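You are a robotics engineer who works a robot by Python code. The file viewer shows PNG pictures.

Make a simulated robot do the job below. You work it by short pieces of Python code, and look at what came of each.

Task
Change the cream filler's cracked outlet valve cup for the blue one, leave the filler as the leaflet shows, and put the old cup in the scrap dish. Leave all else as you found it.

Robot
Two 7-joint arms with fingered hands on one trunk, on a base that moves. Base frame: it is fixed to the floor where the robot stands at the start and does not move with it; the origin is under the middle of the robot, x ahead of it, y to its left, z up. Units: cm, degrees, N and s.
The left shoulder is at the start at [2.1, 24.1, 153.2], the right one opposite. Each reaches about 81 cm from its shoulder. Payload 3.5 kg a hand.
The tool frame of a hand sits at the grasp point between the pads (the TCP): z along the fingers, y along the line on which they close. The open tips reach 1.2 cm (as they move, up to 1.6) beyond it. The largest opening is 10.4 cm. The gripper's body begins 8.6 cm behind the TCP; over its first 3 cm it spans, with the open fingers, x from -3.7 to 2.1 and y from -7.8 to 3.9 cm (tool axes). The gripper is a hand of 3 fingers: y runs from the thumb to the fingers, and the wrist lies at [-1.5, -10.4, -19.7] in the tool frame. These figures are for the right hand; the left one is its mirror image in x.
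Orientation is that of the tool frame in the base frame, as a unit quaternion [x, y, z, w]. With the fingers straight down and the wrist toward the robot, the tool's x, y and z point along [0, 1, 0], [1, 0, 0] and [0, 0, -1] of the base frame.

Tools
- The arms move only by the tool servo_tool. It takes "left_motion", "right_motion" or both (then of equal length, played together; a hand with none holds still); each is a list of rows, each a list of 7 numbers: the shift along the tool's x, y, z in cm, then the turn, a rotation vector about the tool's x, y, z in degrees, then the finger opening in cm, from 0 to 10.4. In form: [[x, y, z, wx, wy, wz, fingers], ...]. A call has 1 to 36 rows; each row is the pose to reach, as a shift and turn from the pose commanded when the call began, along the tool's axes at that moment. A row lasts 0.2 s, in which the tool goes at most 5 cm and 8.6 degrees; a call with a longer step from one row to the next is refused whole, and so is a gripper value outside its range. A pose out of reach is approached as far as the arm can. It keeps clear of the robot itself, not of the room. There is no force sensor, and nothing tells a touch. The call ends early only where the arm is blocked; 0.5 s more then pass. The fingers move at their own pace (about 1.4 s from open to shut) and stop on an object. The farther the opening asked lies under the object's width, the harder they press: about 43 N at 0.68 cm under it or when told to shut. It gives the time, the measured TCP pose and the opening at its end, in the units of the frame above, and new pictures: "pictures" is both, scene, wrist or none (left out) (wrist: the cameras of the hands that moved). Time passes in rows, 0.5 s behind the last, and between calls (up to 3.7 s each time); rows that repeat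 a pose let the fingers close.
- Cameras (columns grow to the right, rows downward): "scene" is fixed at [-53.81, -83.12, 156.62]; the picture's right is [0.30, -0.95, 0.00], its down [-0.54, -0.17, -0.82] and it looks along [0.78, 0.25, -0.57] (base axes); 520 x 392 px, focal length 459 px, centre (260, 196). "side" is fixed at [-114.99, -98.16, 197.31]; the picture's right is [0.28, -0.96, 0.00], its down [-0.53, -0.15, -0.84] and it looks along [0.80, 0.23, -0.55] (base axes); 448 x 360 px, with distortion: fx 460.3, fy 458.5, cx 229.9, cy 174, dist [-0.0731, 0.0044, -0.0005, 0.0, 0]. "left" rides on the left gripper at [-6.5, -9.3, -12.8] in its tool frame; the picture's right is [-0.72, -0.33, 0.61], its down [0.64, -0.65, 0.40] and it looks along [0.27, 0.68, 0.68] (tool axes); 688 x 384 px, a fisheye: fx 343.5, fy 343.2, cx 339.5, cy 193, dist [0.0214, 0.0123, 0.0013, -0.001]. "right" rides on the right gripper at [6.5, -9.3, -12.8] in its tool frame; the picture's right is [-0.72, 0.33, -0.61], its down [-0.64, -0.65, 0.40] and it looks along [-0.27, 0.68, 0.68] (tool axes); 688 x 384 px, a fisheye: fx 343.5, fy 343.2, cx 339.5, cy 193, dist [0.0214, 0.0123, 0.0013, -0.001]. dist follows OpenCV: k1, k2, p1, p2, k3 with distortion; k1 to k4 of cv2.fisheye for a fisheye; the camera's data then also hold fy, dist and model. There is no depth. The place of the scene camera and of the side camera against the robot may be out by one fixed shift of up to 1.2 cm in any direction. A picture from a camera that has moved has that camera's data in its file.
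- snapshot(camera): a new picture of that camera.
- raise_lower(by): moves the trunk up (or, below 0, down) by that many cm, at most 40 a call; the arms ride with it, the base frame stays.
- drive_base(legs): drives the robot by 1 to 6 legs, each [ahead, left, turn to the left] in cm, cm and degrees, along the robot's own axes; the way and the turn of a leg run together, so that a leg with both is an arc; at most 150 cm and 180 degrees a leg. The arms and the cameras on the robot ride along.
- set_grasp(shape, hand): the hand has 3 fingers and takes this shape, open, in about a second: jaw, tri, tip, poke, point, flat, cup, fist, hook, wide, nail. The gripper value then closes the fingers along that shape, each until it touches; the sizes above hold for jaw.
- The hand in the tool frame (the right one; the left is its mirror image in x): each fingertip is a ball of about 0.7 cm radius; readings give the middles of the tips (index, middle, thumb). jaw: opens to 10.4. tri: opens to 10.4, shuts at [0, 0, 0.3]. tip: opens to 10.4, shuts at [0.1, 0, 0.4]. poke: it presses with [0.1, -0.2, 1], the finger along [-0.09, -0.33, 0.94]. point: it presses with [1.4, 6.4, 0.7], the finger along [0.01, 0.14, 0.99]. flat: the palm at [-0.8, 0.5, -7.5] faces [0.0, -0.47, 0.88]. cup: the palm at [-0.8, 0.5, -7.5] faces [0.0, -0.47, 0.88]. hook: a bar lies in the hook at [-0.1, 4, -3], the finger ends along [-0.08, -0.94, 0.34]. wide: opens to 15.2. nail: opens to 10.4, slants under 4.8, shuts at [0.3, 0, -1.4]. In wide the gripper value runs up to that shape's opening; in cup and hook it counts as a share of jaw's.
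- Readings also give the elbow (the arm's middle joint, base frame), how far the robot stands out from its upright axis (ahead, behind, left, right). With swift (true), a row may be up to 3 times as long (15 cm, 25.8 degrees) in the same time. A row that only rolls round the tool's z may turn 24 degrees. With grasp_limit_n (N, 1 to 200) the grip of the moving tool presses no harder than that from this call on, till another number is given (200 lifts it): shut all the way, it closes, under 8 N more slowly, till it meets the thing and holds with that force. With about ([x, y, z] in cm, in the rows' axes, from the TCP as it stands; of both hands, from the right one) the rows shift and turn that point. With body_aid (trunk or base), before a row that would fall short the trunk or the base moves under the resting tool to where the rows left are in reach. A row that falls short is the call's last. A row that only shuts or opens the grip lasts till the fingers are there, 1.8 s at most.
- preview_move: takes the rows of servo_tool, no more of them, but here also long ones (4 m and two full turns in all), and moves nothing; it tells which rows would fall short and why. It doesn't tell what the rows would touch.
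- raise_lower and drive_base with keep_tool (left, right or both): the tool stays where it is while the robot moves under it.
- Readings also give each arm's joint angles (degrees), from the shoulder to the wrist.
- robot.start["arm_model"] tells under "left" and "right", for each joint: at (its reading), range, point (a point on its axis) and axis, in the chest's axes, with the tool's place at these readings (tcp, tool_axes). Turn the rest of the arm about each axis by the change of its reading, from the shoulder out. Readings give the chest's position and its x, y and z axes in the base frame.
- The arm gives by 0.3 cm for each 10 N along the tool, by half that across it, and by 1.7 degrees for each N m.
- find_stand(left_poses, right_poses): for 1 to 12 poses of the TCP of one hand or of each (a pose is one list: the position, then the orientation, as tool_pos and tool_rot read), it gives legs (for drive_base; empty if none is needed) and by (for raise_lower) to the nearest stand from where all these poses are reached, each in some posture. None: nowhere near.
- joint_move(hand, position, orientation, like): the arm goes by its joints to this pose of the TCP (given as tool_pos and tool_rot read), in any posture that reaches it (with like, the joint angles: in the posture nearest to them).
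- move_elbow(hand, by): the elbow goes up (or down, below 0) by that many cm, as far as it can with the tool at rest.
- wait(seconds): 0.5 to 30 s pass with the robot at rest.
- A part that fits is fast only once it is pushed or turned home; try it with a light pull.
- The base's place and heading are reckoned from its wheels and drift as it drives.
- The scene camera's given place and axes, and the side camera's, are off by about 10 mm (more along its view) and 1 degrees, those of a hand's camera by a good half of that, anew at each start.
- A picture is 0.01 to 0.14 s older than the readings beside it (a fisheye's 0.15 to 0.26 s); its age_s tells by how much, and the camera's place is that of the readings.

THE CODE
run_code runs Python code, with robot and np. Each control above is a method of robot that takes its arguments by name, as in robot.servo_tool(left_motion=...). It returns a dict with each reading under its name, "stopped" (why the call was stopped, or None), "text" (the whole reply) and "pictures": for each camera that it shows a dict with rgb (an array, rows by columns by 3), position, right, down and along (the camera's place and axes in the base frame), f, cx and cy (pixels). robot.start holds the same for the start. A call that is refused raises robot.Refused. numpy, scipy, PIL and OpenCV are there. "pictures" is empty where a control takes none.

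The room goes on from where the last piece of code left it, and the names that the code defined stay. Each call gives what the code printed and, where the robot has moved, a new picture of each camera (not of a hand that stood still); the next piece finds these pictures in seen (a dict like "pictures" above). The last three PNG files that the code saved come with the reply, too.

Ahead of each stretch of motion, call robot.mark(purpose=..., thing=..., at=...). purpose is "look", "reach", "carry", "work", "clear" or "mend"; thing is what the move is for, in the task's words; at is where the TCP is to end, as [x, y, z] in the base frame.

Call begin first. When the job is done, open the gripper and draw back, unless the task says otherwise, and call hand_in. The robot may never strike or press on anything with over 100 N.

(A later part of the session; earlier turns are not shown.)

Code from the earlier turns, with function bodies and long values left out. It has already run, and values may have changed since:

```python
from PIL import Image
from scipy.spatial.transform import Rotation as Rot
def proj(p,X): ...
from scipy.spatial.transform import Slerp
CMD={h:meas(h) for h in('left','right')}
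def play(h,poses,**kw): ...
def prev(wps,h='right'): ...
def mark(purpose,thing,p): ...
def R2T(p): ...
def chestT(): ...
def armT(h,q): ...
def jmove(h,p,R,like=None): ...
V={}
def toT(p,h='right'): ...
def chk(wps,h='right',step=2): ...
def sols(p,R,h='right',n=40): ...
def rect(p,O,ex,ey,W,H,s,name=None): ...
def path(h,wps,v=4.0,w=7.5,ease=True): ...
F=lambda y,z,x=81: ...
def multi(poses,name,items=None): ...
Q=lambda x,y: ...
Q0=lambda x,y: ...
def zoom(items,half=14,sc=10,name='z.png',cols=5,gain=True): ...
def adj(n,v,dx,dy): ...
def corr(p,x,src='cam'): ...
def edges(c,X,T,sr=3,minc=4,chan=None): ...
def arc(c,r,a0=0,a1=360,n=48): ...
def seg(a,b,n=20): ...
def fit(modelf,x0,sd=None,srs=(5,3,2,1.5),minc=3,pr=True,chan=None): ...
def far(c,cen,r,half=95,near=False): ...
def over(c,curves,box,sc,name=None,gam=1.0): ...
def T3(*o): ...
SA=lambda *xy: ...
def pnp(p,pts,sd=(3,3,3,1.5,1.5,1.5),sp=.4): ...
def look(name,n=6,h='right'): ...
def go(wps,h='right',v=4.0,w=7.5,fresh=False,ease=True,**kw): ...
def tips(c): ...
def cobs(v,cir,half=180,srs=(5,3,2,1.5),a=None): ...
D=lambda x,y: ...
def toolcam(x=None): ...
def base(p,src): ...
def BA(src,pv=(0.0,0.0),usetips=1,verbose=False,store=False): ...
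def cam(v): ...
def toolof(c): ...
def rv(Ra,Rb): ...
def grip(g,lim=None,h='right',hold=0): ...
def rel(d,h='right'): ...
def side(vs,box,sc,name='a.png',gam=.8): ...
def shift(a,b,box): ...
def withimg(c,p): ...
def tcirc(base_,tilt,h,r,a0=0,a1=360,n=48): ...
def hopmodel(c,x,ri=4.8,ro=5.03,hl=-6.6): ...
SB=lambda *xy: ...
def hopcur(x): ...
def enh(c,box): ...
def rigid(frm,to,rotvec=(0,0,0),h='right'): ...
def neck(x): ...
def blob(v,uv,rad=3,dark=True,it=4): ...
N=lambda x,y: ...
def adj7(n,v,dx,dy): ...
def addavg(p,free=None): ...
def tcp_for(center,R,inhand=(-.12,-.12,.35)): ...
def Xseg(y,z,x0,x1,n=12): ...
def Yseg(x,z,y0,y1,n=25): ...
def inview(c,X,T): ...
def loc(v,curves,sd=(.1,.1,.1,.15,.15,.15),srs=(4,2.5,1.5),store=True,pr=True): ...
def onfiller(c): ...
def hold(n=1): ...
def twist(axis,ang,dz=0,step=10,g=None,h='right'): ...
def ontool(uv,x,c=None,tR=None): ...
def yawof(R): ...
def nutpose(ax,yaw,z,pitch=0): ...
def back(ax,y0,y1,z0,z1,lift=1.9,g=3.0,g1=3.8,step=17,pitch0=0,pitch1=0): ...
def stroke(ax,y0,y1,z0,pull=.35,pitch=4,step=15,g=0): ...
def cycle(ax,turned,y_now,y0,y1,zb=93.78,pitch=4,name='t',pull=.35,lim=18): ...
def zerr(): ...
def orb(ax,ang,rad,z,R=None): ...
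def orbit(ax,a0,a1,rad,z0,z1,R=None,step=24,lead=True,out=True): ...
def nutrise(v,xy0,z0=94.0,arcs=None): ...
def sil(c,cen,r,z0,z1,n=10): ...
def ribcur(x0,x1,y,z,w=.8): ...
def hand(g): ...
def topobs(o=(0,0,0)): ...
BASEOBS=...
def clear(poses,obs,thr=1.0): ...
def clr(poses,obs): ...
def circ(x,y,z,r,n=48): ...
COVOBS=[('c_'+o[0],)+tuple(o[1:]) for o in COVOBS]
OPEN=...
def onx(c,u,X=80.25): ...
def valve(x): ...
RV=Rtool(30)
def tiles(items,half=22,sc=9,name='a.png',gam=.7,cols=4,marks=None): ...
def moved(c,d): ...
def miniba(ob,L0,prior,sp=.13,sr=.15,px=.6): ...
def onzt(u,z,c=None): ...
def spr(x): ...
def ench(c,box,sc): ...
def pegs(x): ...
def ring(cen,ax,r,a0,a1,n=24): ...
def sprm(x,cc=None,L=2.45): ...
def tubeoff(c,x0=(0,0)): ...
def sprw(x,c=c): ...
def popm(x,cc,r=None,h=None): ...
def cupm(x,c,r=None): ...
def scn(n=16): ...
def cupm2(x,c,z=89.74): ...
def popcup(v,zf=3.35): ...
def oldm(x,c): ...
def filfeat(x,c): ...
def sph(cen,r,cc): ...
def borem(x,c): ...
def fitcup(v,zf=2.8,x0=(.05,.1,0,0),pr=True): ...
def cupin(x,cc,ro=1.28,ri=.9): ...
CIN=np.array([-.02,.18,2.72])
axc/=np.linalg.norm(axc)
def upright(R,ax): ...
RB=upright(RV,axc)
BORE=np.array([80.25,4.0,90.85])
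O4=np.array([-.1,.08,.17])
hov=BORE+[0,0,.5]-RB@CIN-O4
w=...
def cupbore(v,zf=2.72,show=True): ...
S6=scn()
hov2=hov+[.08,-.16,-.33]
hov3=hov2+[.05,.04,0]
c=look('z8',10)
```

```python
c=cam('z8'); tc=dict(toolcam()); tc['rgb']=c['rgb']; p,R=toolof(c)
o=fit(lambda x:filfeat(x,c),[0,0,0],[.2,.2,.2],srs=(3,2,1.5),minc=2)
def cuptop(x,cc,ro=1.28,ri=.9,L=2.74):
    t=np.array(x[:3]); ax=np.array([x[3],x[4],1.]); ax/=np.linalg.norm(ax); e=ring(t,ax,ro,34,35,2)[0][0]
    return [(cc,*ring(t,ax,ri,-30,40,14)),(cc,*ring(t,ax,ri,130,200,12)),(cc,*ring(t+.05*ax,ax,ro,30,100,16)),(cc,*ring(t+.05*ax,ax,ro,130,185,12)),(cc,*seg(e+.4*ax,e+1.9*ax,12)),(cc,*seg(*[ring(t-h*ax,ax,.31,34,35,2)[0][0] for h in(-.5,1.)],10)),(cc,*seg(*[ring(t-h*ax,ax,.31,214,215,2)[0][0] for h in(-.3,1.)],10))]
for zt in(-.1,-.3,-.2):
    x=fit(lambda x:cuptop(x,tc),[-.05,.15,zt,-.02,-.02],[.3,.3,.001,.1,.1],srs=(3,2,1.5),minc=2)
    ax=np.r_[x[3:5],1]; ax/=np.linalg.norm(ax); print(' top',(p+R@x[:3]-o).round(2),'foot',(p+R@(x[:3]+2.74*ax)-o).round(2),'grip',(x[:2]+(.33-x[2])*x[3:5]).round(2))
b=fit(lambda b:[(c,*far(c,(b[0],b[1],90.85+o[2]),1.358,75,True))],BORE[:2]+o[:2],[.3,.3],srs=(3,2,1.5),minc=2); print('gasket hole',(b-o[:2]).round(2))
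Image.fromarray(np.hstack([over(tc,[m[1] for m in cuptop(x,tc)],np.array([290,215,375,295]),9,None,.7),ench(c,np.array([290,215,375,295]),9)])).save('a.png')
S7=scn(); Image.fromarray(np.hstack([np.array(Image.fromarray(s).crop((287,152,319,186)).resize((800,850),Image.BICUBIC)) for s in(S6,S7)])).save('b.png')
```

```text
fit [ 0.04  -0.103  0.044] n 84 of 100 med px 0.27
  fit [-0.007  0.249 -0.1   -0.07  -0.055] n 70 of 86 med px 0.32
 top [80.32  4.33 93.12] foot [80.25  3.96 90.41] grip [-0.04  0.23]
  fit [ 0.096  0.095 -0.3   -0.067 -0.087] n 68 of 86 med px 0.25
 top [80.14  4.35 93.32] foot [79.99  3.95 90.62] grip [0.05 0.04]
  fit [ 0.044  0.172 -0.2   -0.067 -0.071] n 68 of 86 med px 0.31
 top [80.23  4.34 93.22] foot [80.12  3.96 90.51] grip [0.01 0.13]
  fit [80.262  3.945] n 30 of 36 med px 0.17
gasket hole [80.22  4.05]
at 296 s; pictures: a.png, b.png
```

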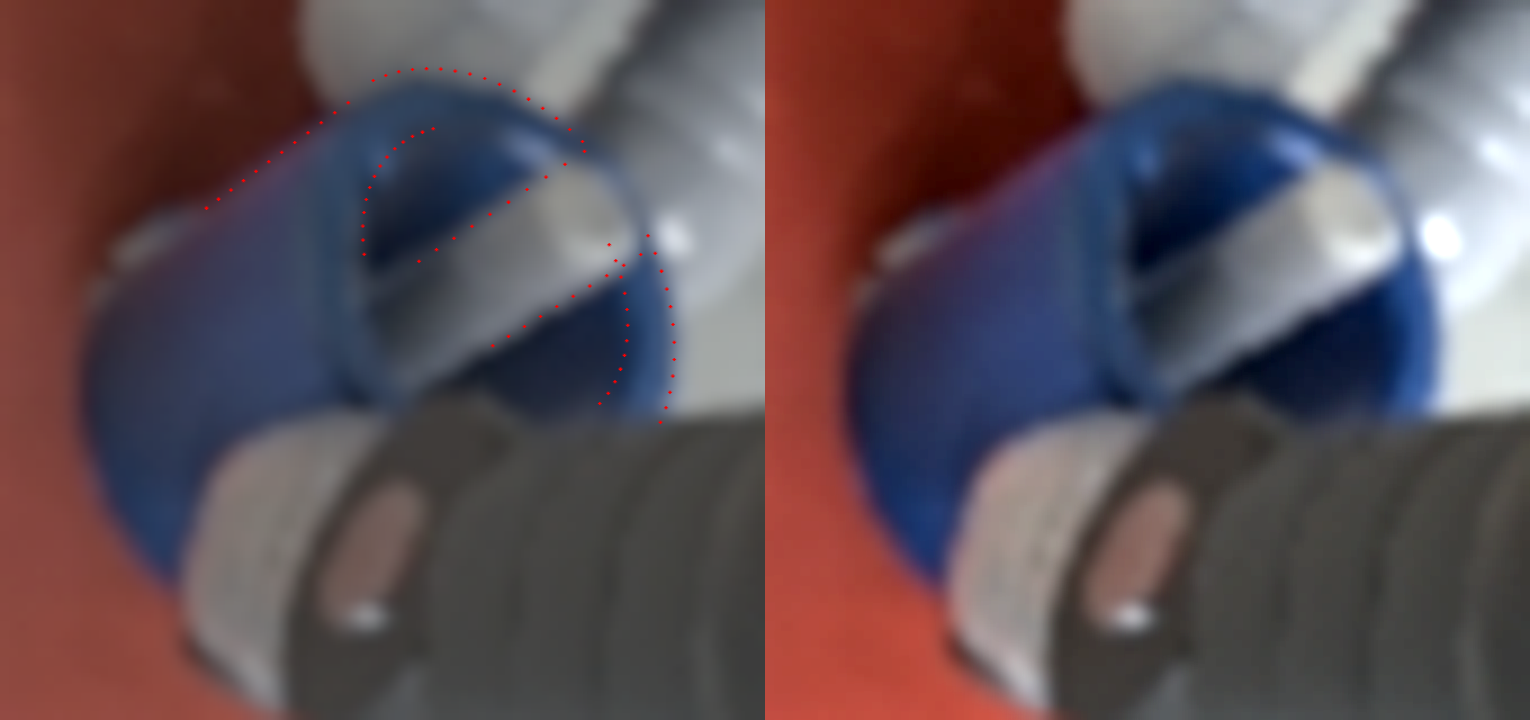

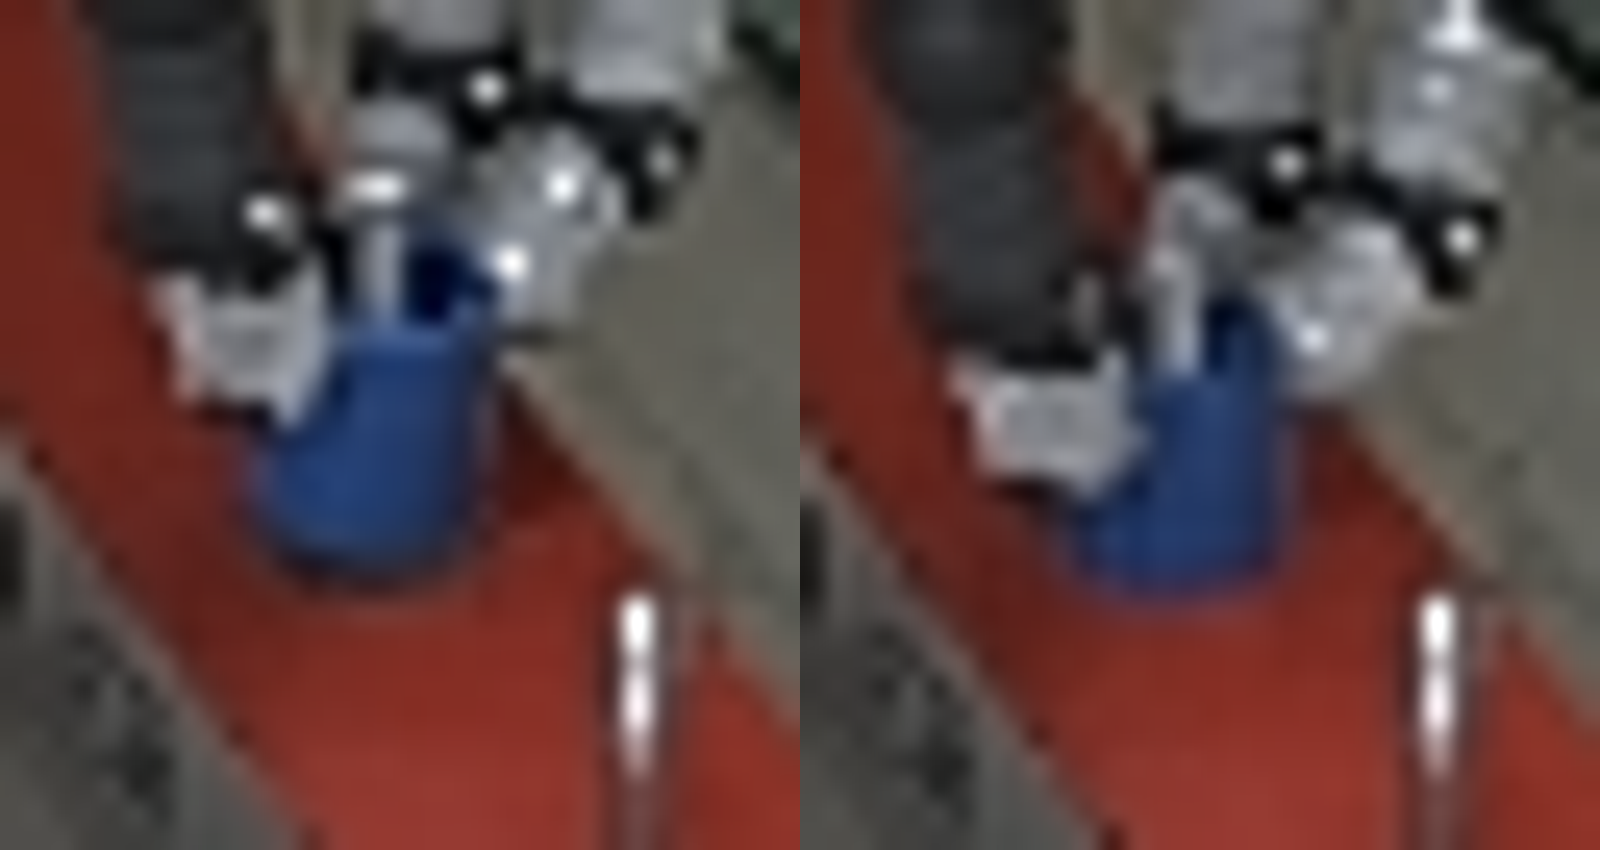

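```python
mark('mend','blue valve cup',CMD['right'][0]+[0,-.2,.2])
ax=np.array([-.068,-.066,1]); ax/=np.linalg.norm(ax); CIN=np.array([.03,.2,-.17])+2.74*ax
p0,R0=CMD['right']; f0=p0+R0@CIN
axm=np.array([-.05,-.048,1]); RB2=upright(R0,axm/np.linalg.norm(axm))
f1=f0+[.03,.1,.27]
go([(p0+[0,0,.25],R0,0),(f1-RB2@CIN,RB2,0)],v=.25,w=2.5); c=look('z9',12); print(V['z9']['tips'],toolof(c)[0].round(2))
def cupnow(v,zt=-.17,x0=(.03,.2,-.06,-.06)):
    c=cam(v); tc=dict(toolcam()); tc['rgb']=c['rgb']; p,R=toolof(c)
    o=fit(lambda x:filfeat(x,c),[0,0,0],[.2,.2,.2],srs=(3,2,1.5),minc=2)
    x=fit(lambda x:cuptop(x,tc),[x0[0],x0[1],zt,x0[2],x0[3]],[.3,.3,.001,.1,.1],srs=(3,2,1.5),minc=2)
    ax=np.r_[x[3:5],1]; ax/=np.linalg.norm(ax); print(' top',(p+R@x[:3]-o).round(2),'foot',(p+R@(x[:3]+2.74*ax)-o).round(2),'grip',(x[:2]+(.33-x[2])*x[3:5]).round(2))
    Image.fromarray(np.hstack([over(tc,[m[1] for m in cuptop(x,tc)],np.array([290,215,375,295]),9,None,.7),ench(c,np.array([290,215,375,295]),9)])).save('a.png'); return x
x=cupnow('z9')
```

```text
right t 297.1 pos [80.12  3.79 93.12] err [-0.19  0.13  0.12] rot err [ 0.1 -0.1 -0.1] open 1.94 q [46.6, 32.6, -88.7, 116.8, 6.4, -74.7, 81.1] elbow [ 75.75 -31.6  115.81]
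[[ 0.9   1.65  0.44]
 [-0.86  1.66  0.28]
 [ 0.04 -1.67  0.24]] [80.2   3.73 93.26]
  fit [ 0.021 -0.022  0.018] n 83 of 100 med px 0.23
  fit [-0.023  0.154 -0.17   0.012 -0.065] n 77 of 86 med px 0.39
 top [80.32  3.8  93.42] foot [80.19  3.92 90.69] grip [-0.02  0.12]
at 297 s; pictures: scene, right, side, a.png
```

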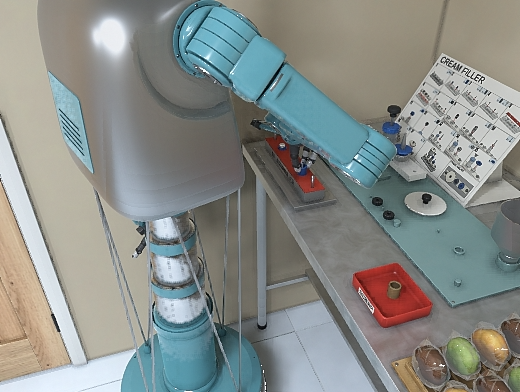

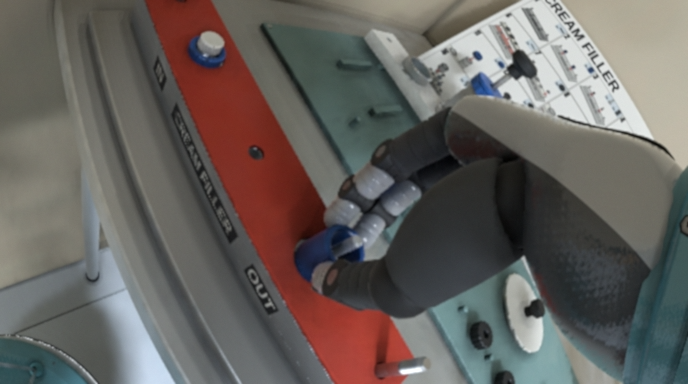

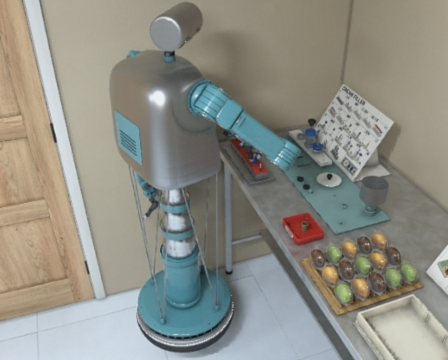

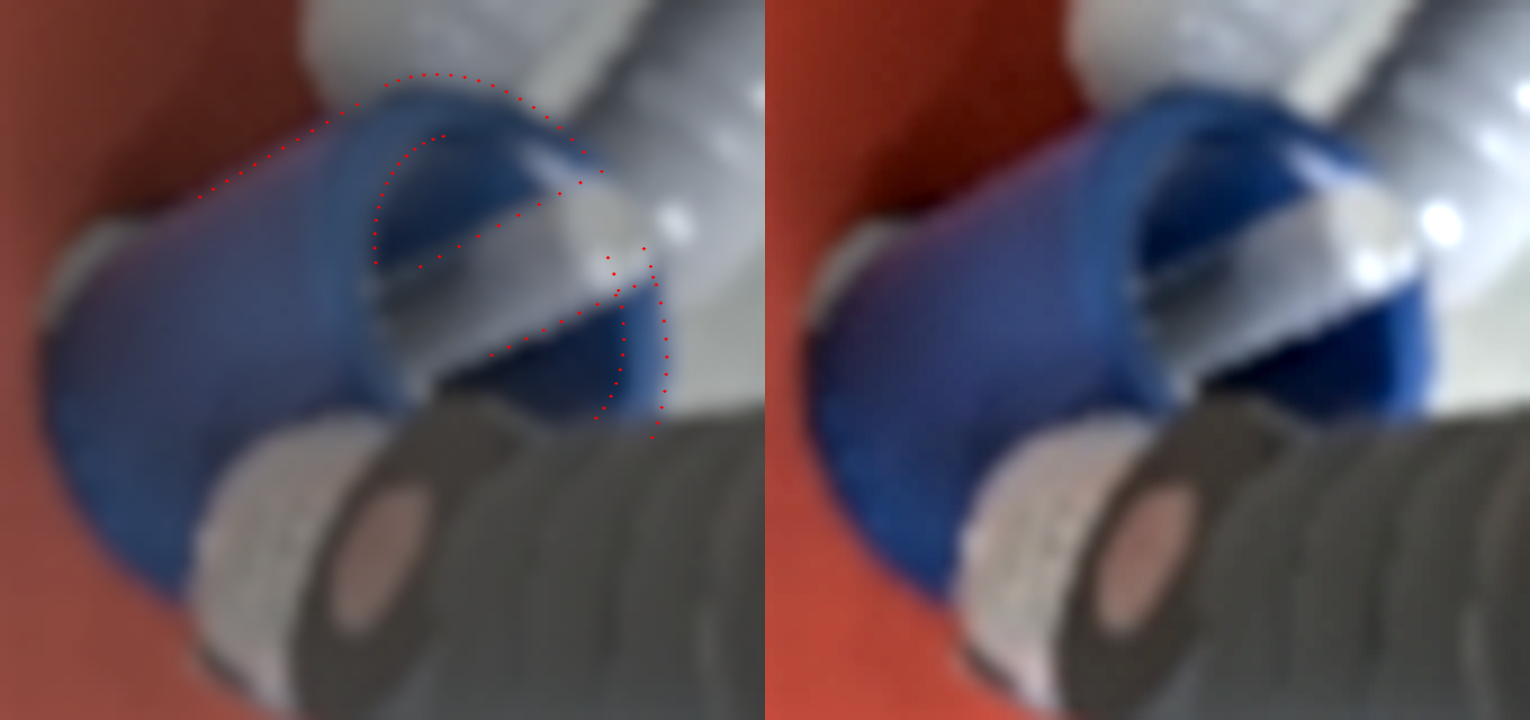

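```python
p0,R0=CMD['right']; RB3=Slerp([0,1],Rot.from_matrix([R0,RV]))(.35).as_matrix(); f0=p0+R0@CIN
f1=f0+[0,.15,.06]
go([(f1-RB3@CIN,RB3,0),(f1-RB3@CIN+[0,0,-.6],RB3,0)],v=.2,w=1.); c=look('z10',12); print(V['z10']['tips'],toolof(c)[0].round(2)); x=cupnow('z10',x0=(-.02,.15,0,-.05))
```

```text
right t 298.8 pos [79.99  3.94 92.52] err [-0.33  0.07  0.06] rot err [ 0.   0.3 -0.1] open 1.92 q [46.6, 31.4, -88.8, 115.4, 7.4, -75.5, 80.2] elbow [ 75.61 -30.61 115.59]
[[ 0.9   1.65  0.44]
 [-0.86  1.66  0.28]
 [ 0.11 -1.7   0.26]] [80.1   3.89 92.63]
  fit [ 0.034 -0.098  0.058] n 90 of 100 med px 0.33
  fit [ 0.03   0.129 -0.17  -0.029 -0.058] n 73 of 86 med px 0.37
 top [80.16  4.07 92.75] foot [80.08  4.04 90.01] grip [0.02 0.1 ]
at 299 s; pictures: scene, right, side, a.png
```

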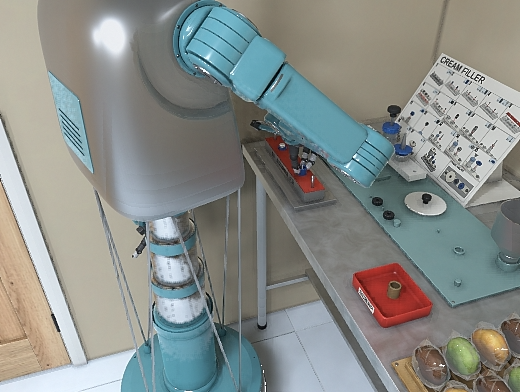

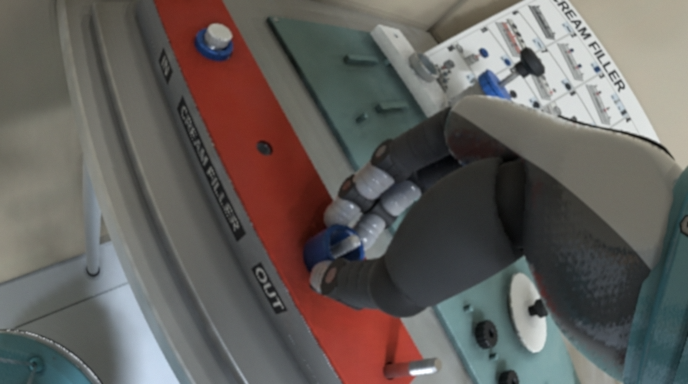

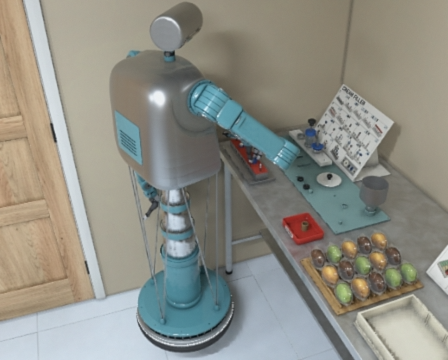

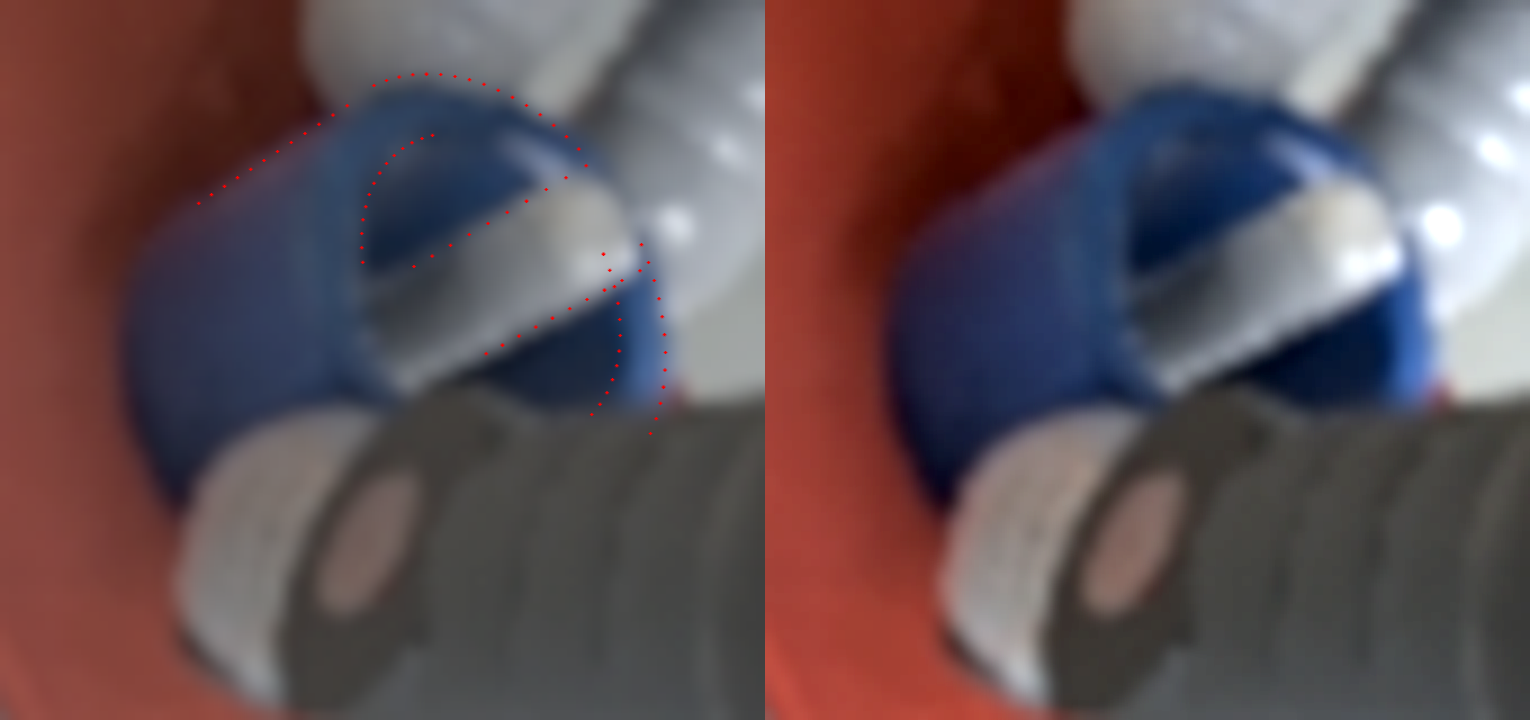

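```python
p0,R0=CMD['right']; mark('work','blue valve cup',p0+[.08,-.03,-.5])
go([(p0+[.08,-.03,-.45],R0,0)],v=.25); grip(3.2); c=look('z11',12); print(V['z11']['tips'],toolof(c)[0].round(2))
def cupz(v,z0=91.3,show=True):
    c=cam(v); o=fit(lambda x:filfeat(x,c),[0,0,0],[.2,.2,.2],srs=(3,2,1.5),minc=2); c=moved(c,np.r_[-o,0,0,0])
    m=lambda x:[(c,*arc(x[:3],.9,100,175,16)),(c,*arc(x[:3],.9,-60,-15,10)),(c,*arc(x[:3]-np.array([0,0,.05]),1.28,-20,90,20)),(c,*far(c,(80.25,4.02,x[3]),1.358,55,True))]
    x=fit(m,[80.24,4.03,z0,90.85],[.03,.1,1,.3],srs=(4,3,2,1.5),minc=2); u=proj(c,x[None,:3]).reshape(-1).astype(int); bx=np.array([u[0]-42,u[1]-40,u[0]+43,u[1]+40])
    Image.fromarray(np.hstack([over(c,[k[1] for k in m(x)],bx,9,None,.7),ench(c,bx,9)])).save('a.png'); return x
x=cupz('z11')
```

```text
right t 299.9 pos [80.09  3.9  92.09] err [-0.3   0.05  0.08] rot err [ 0.   0.3 -0.1] open 1.89 q [46.3, 31.3, -88.8, 114.5, 7.1, -74.6, 80.2] elbow [ 76.02 -30.63 115.41]
right t 301.1 pos [80.26  3.87 92.03] err [-0.14  0.02  0.02] rot err [-0.   0.1 -0.1] open 3.25 q [46.3, 31.3, -88.8, 114.4, 7.1, -74.6, 80.2] elbow [ 76.02 -30.63 115.41]
[[ 0.88  2.26  0.37]
 [-0.88  2.38  0.3 ]
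 [-0.05 -2.31  0.28]] [80.35  3.93 92.17]
  fit [ 0.136 -0.071 -0.075] n 69 of 100 med px 0.39
  fit [80.233  4.104 91.26  90.87 ] n 61 of 82 med px 0.34
at 301 s; pictures: scene, right, side, a.png
```

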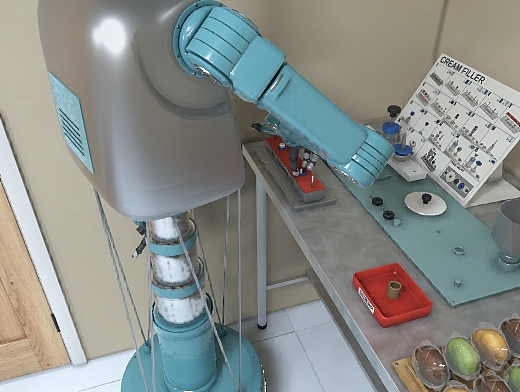

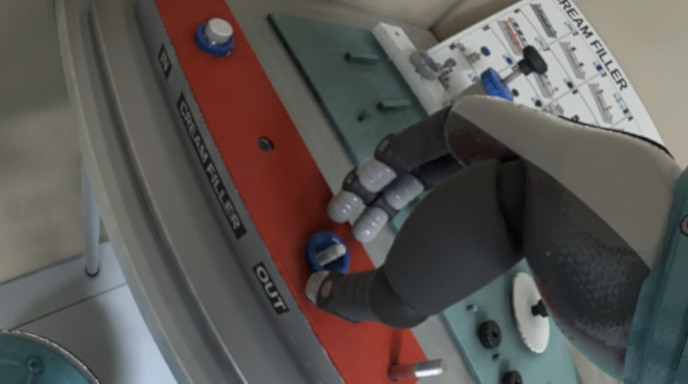

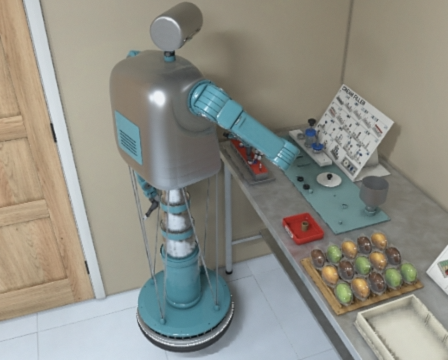

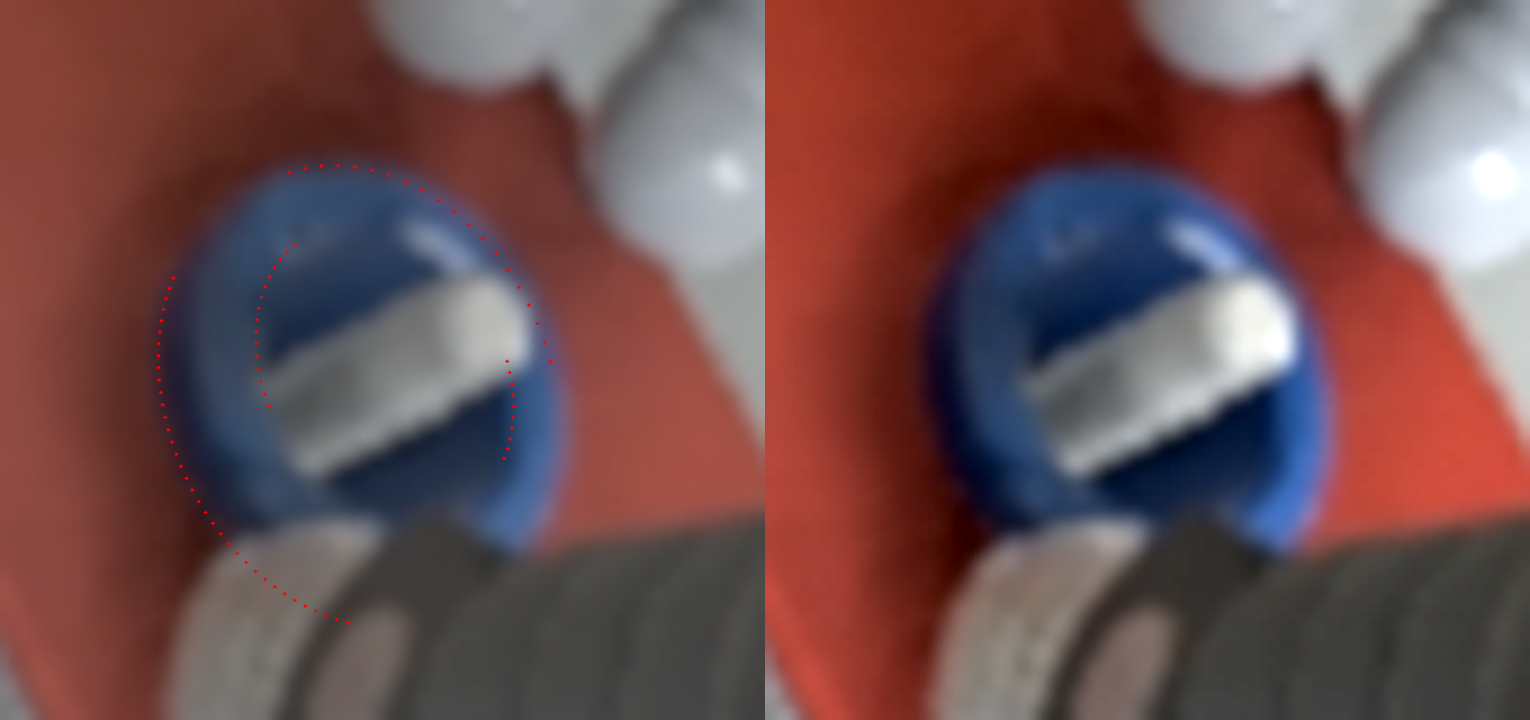

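```python
mark('work','blue valve cup',[80.2,4,92.2])
go([(np.array([80.36,3.92,92.6]),Slerp([0,1],Rot.from_matrix([R0,RV]))(.5).as_matrix(),3.3),(np.array([80.36,3.95,93.]),RV,3.6)],v=.6,w=2); c=look('z12',14); print(V['z12']['tips'],toolof(c)[0].round(2))
x=cupz('z12')
def rimfit(v,z0):
    c=cam(v); o=fit(lambda x:filfeat(x,c),[0,0,0],[.2,.2,.2],srs=(3,2,1.5),minc=2,pr=False); c=moved(c,np.r_[-o,0,0,0])
    g=fit(lambda b:[(c,*far(c,(b[0],b[1],90.85),1.358,55,True))],[80.25,4.02],[.3,.3],srs=(3,2,1.5),minc=2,pr=False)
    m=lambda x:[(c,*arc(x[:3],x[3],100,175,16)),(c,*arc(x[:3],x[3],-70,-25,10)),(c,*arc(x[:3]-np.array([0,0,.05]),x[4],30,100,14)),(c,*arc(x[:3]-np.array([0,0,.05]),x[4],-60,-25,10))]
    x=fit(m,[g[0],4.03,z0,.9,1.3],[.001,.1,1,.03,.03],srs=(3,2,1.5),minc=2,pr=False); print(v,'hole',g.round(2),'rim',x.round(2))
    u=proj(c,np.array([[80.25,4.02,91.]])).reshape(-1).astype(int); bx=np.array([u[0]-30,u[1]-32,u[0]+30,u[1]+32]); return over(c,[k[1] for k in m(x)],bx,8,None,.7)
Image.fromarray(np.hstack([rimfit('y1',91.15),rimfit('y4',91.35),rimfit('z12',91.25)])).save('b.png')
```

```text
right t 302.3 pos [80.09  4.08 93.1 ] err [-0.27  0.13  0.1 ] rot err [ 0.   0.2 -0.1] open 3.58 q [48.0, 30.1, -88.0, 115.0, 10.9, -78.3, 78.2] elbow [ 76.62 -30.26 115.97]
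[[ 0.91  2.51  0.48]
 [-1.    2.57  0.28]
 [-0.05 -2.51  0.34]] [80.26  4.02 93.17]
  fit [ 0.091 -0.12   0.041] n 87 of 100 med px 0.25
  fit [78.36   4.038 93.512 90.79 ] n 69 of 82 med px 0.41
y1 hole [80.15  4.03] rim [80.15  3.98 91.2   0.91  1.33]
y4 hole [80.15  4.03] rim [80.15  4.1  91.42  0.88  1.29]
z12 hole [80.24  3.83] rim [80.24  4.1  91.22  0.95  1.27]
at 302 s; pictures: scene, right, side, a.png, b.png
```

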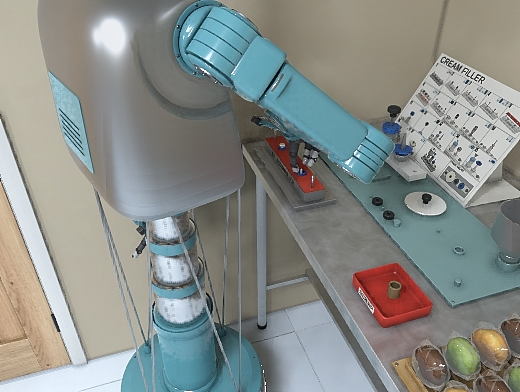

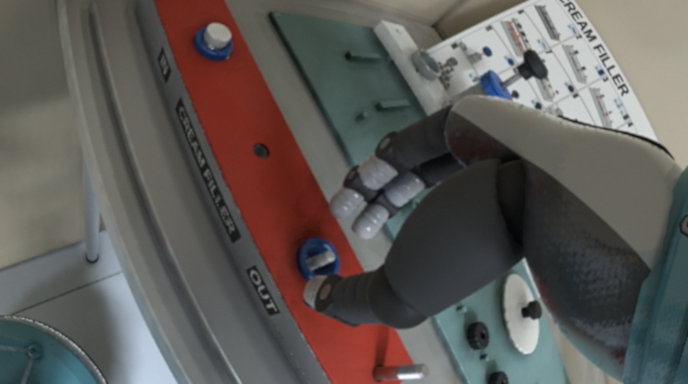

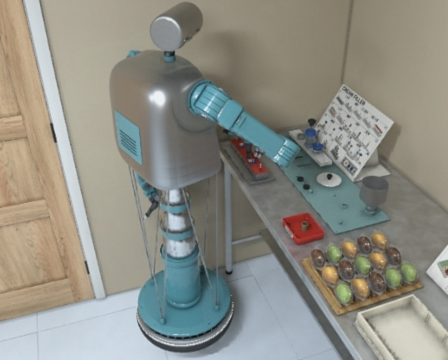

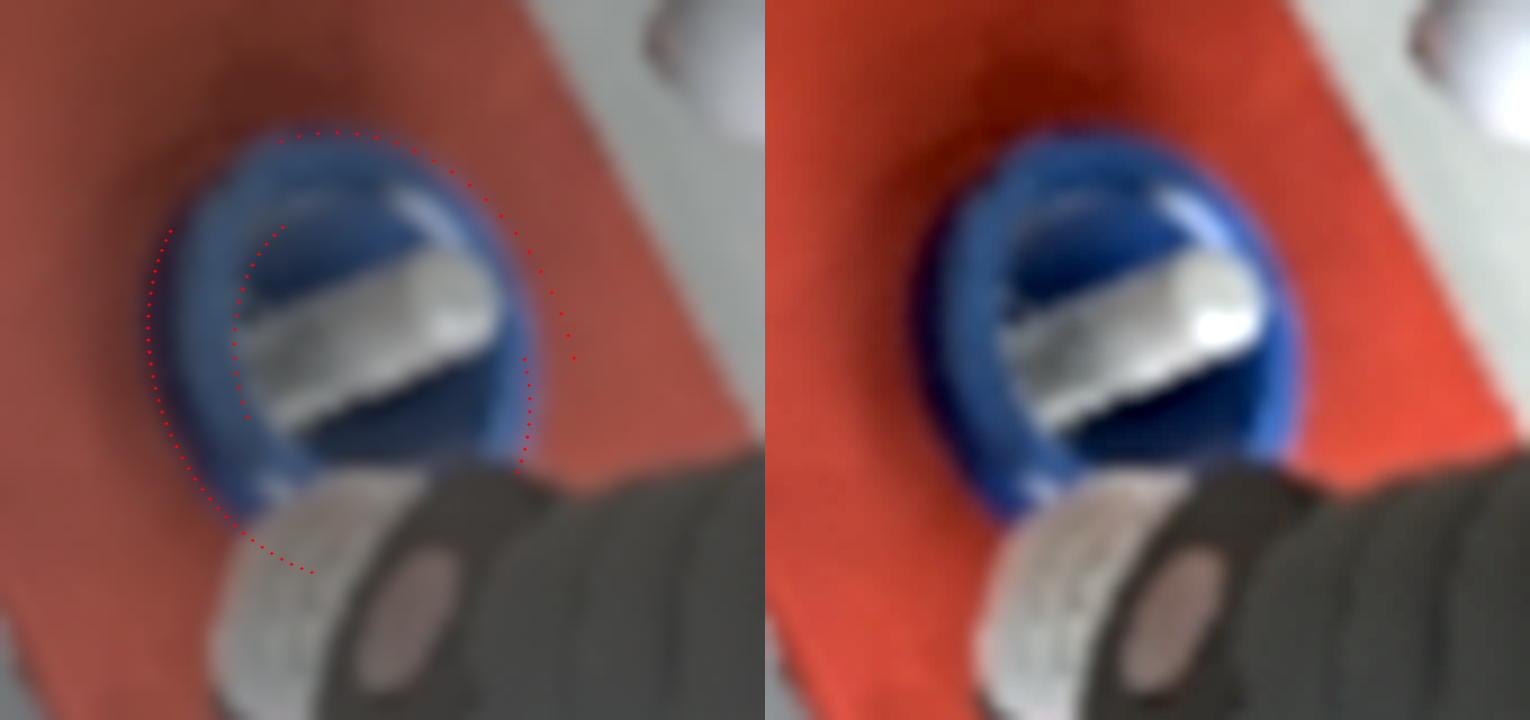

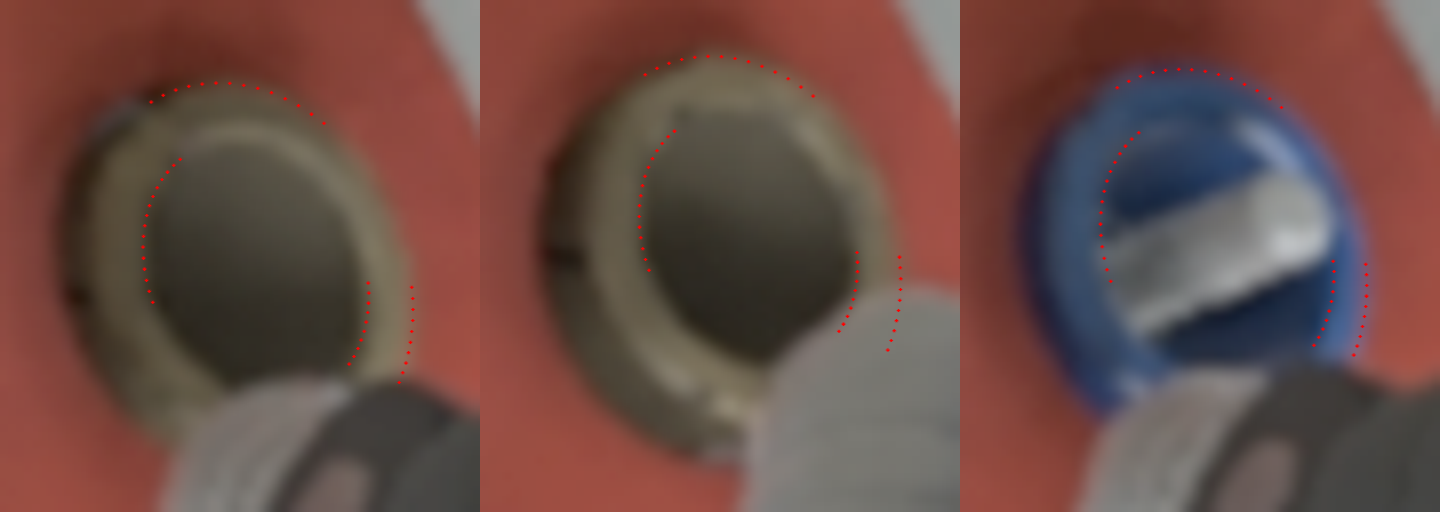

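```python
PP=np.array([80.3,3.9,91.68]); mark('work','blue valve cup',PP)
play('right',[(PP+[0,0,1.05],RV,1.4),(PP+[0,0,.6],RV,1.4),(PP+[0,0,.25],RV,1.4),(PP,RV,1.4),(PP,RV,1.4)]); c=look('z13',6); print(V['z13']['tips'])
mark('reach','outlet valve spring',[95.4,8.45,89.3])
go([(PP+[0,0,.7],RV,1.4,.6),(PP+[.06,.05,1.9],RV,2.6)],v=1.2); c=look('z14',14)
a=rimfit('z12',91.25); b=rimfit('z14',91.25); Image.fromarray(np.hstack([a,b,over(cam('z13'),[],np.array([305,215,365,279]),8,None,.7)])).save('a.png')
```

```text
right t 303.8 pos [80.18  4.03 92.1 ] err [-0.12  0.13  0.42] rot err [ 0.1  0.3 -0.1] open 1.9 q [46.8, 29.7, -88.4, 113.1, 9.5, -76.6, 78.4] elbow [ 76.04 -29.84 115.48]
[[ 0.92  1.43  0.26]
 [-0.87  1.47  0.35]
 [ 0.1  -1.51  0.23]]
right t 305.1 pos [80.14  4.04 93.67] err [-0.22  0.09  0.09] rot err [ 0.   0.2 -0.1] open 2.38 q [48.8, 30.1, -88.3, 115.7, 11.5, -79.0, 78.6] elbow [ 76.86 -29.91 116.29]
z12 hole [80.24  3.83] rim [80.24  4.1  91.22  0.95  1.27]
z14 hole [80.26  4.03] rim [80.26  4.04 91.2   0.89  1.37]
at 305 s; pictures: scene, right, side, a.png
```

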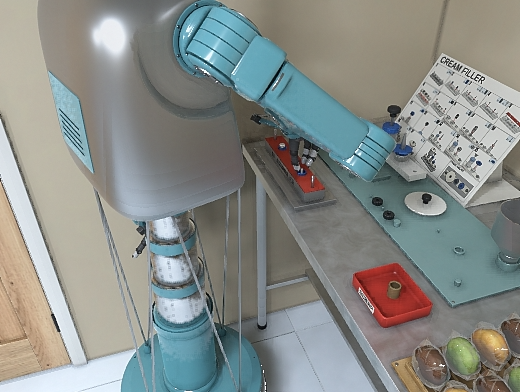

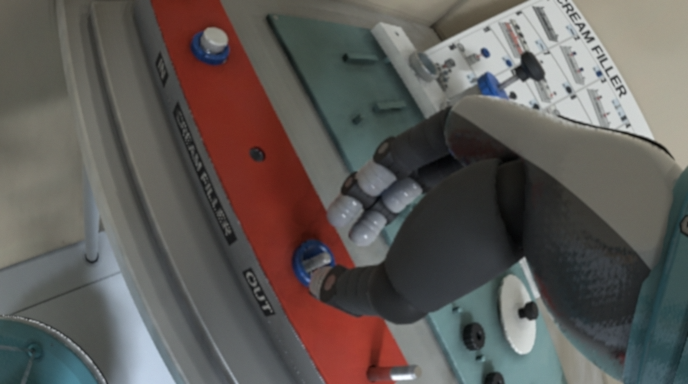

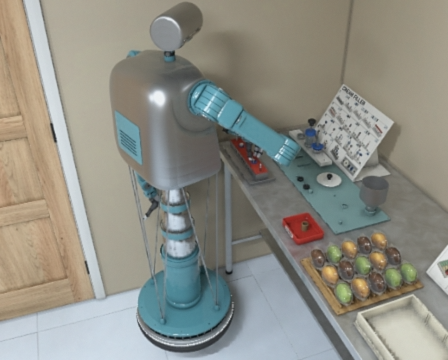

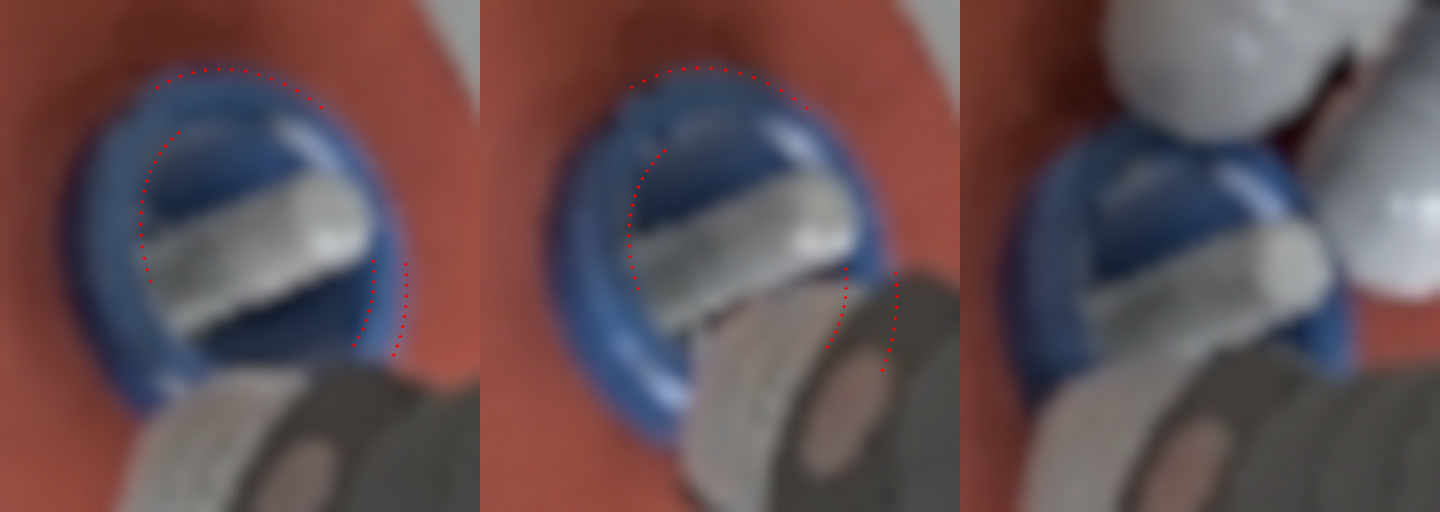

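```python
SG=np.array([95.40,8.37,89.25])
w=[((84,5,94.3),RV,2.6),((93.5,7.9,92.6),RV,2.6),(SG+[0,0,2.2],RV,2.4,2),(SG+[0,0,1.6],RV,2.4,1)]
clear(path('right',w),COVOBS+[o for o in OPEN if o[0]!='bcup']+BASEOBS+[('spring',95.5,8.6,87,89.4,.7)],1.)
go(w,v=3.5); c=look('s1',12); p,R=toolof(c); print(p.round(2)); d=tubeoff(c)
def sprw(x,c): return [(c,*far(c,(x[0],x[1],87.08),x[3],60,True)),(c,*arc((x[0],x[1],x[2]-.08),x[3],10,100,16)),*[(c,*s) for s in sil(c,x,x[3],87.3,88.6)]]
xs=fit(lambda x:sprw(x,c),[95.47+d[0],8.7+d[1],89.3,.66],[.3,.3,.3,.02],srs=(3,2,1.5),minc=2); print('in tool',(R.T@(np.r_[xs[:2],p[2]]-p)).round(2))
over(c,[m[1] for m in sprw(xs,c)],np.array([275,205,385,305]),10,'a.png',.7)
```

```text
clearance {'outlet': (0.01, 0, [0.0, -2.0, 0.3]), 'spring': (0.82, 7, [0.6, 1.9, 0.4])} rows 8
right t 307.2 pos [95.22  8.67 91.01] err [-0.18  0.3   0.16] rot err [ 0.   0.3 -0.1] open 2.39 q [57.0, 19.3, -84.1, 76.6, 26.0, -54.7, 61.8] elbow [ 79.29 -23.37 118.4 ]
[95.34  8.62 91.03]
  fit [0.129 0.019] n 55 of 60 med px 0.27
  fit [95.567  8.75  89.26   0.659] n 62 of 72 med px 0.13
in tool [ 0.    0.27 -0.  ]
at 307 s; pictures: scene, right, side, a.png
```

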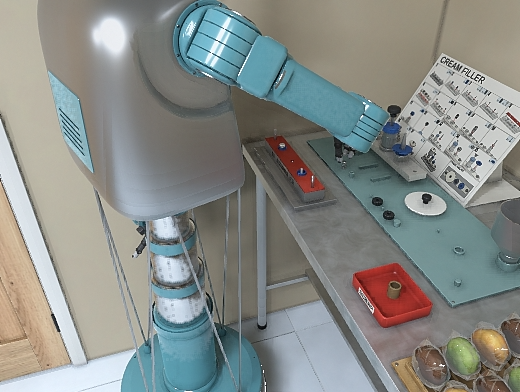

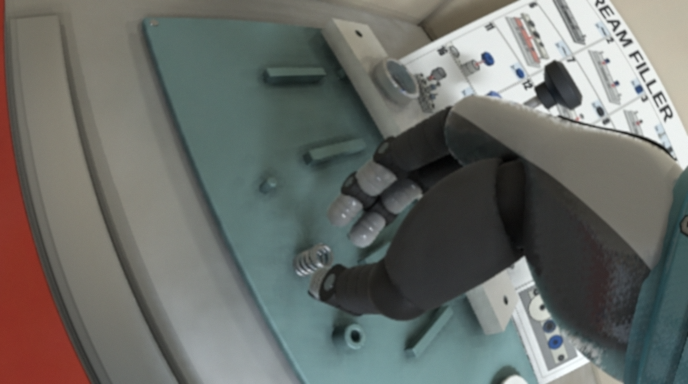

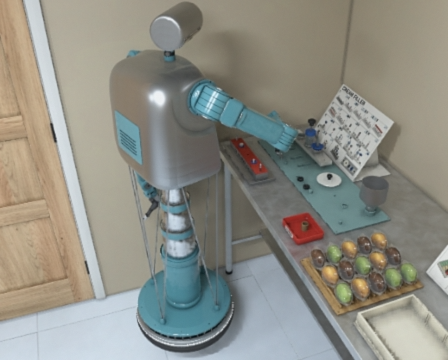

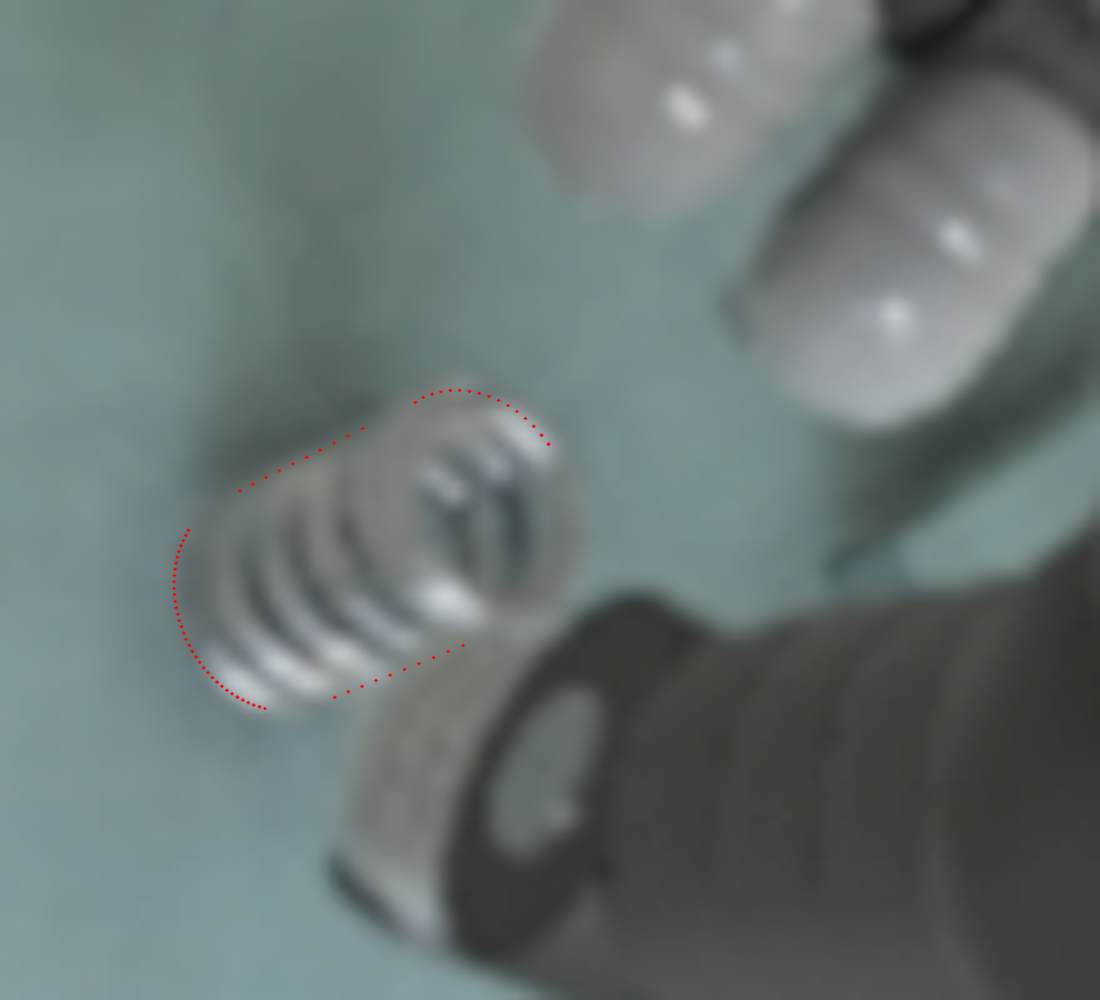

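```python
SG=SG+[.02,-.03,-.1]
go([(SG,RV,2.0)],v=.9); grip(0,6,hold=3); c=look('s2',10); print(V['s2']['tips'],toolof(c)[0].round(2)); d=tubeoff(c)
mark('carry','outlet valve spring',[80.05,3.8,92.3])
go([(SG+[0,0,2.2],RV,0)],v=.8); c=look('s3',12); print(V['s3']['tips'],toolof(c)[0].round(2))
Image.fromarray(np.hstack([ench(V[v],np.array([295,215,365,280]),11) for v in('s2','s3')])).save('a.png')
```

```text
right t 308.3 pos [95.14  8.44 89.04] err [-0.28  0.1  -0.11] rot err [ 0.   0.3 -0.1] open 1.86 q [55.4, 18.5, -84.3, 73.7, 24.6, -52.2, 61.9] elbow [ 78.25 -23.29 117.54]
right t 309.9 pos [95.16  8.47 89.08] err [-0.26  0.13 -0.07] rot err [ 0.   0.2 -0.1] open 0.45 q [55.4, 18.5, -84.3, 73.7, 24.6, -52.2, 61.9] elbow [ 78.77 -23.02 117.89]
[[ 0.87  1.15  0.51]
 [-0.96  1.14  0.39]
 [-0.01 -1.07  0.29]] [95.33  8.47 89.2 ]
  fit [ 0.14  -0.074] n 52 of 60 med px 0.3
right t 311.2 pos [95.33  8.4  91.29] err [-0.09  0.06 -0.06] rot err [ 0.   0.3 -0.1] open 0.57 q [56.9, 19.9, -83.3, 77.7, 26.1, -55.5, 61.3] elbow [ 78.89 -23.99 118.6 ]
[[ 0.87  1.15  0.51]
 [-0.96  1.14  0.39]
 [-0.01 -1.07  0.29]] [95.4   8.4  91.33]
at 311 s; pictures: scene, right, side, a.png
```

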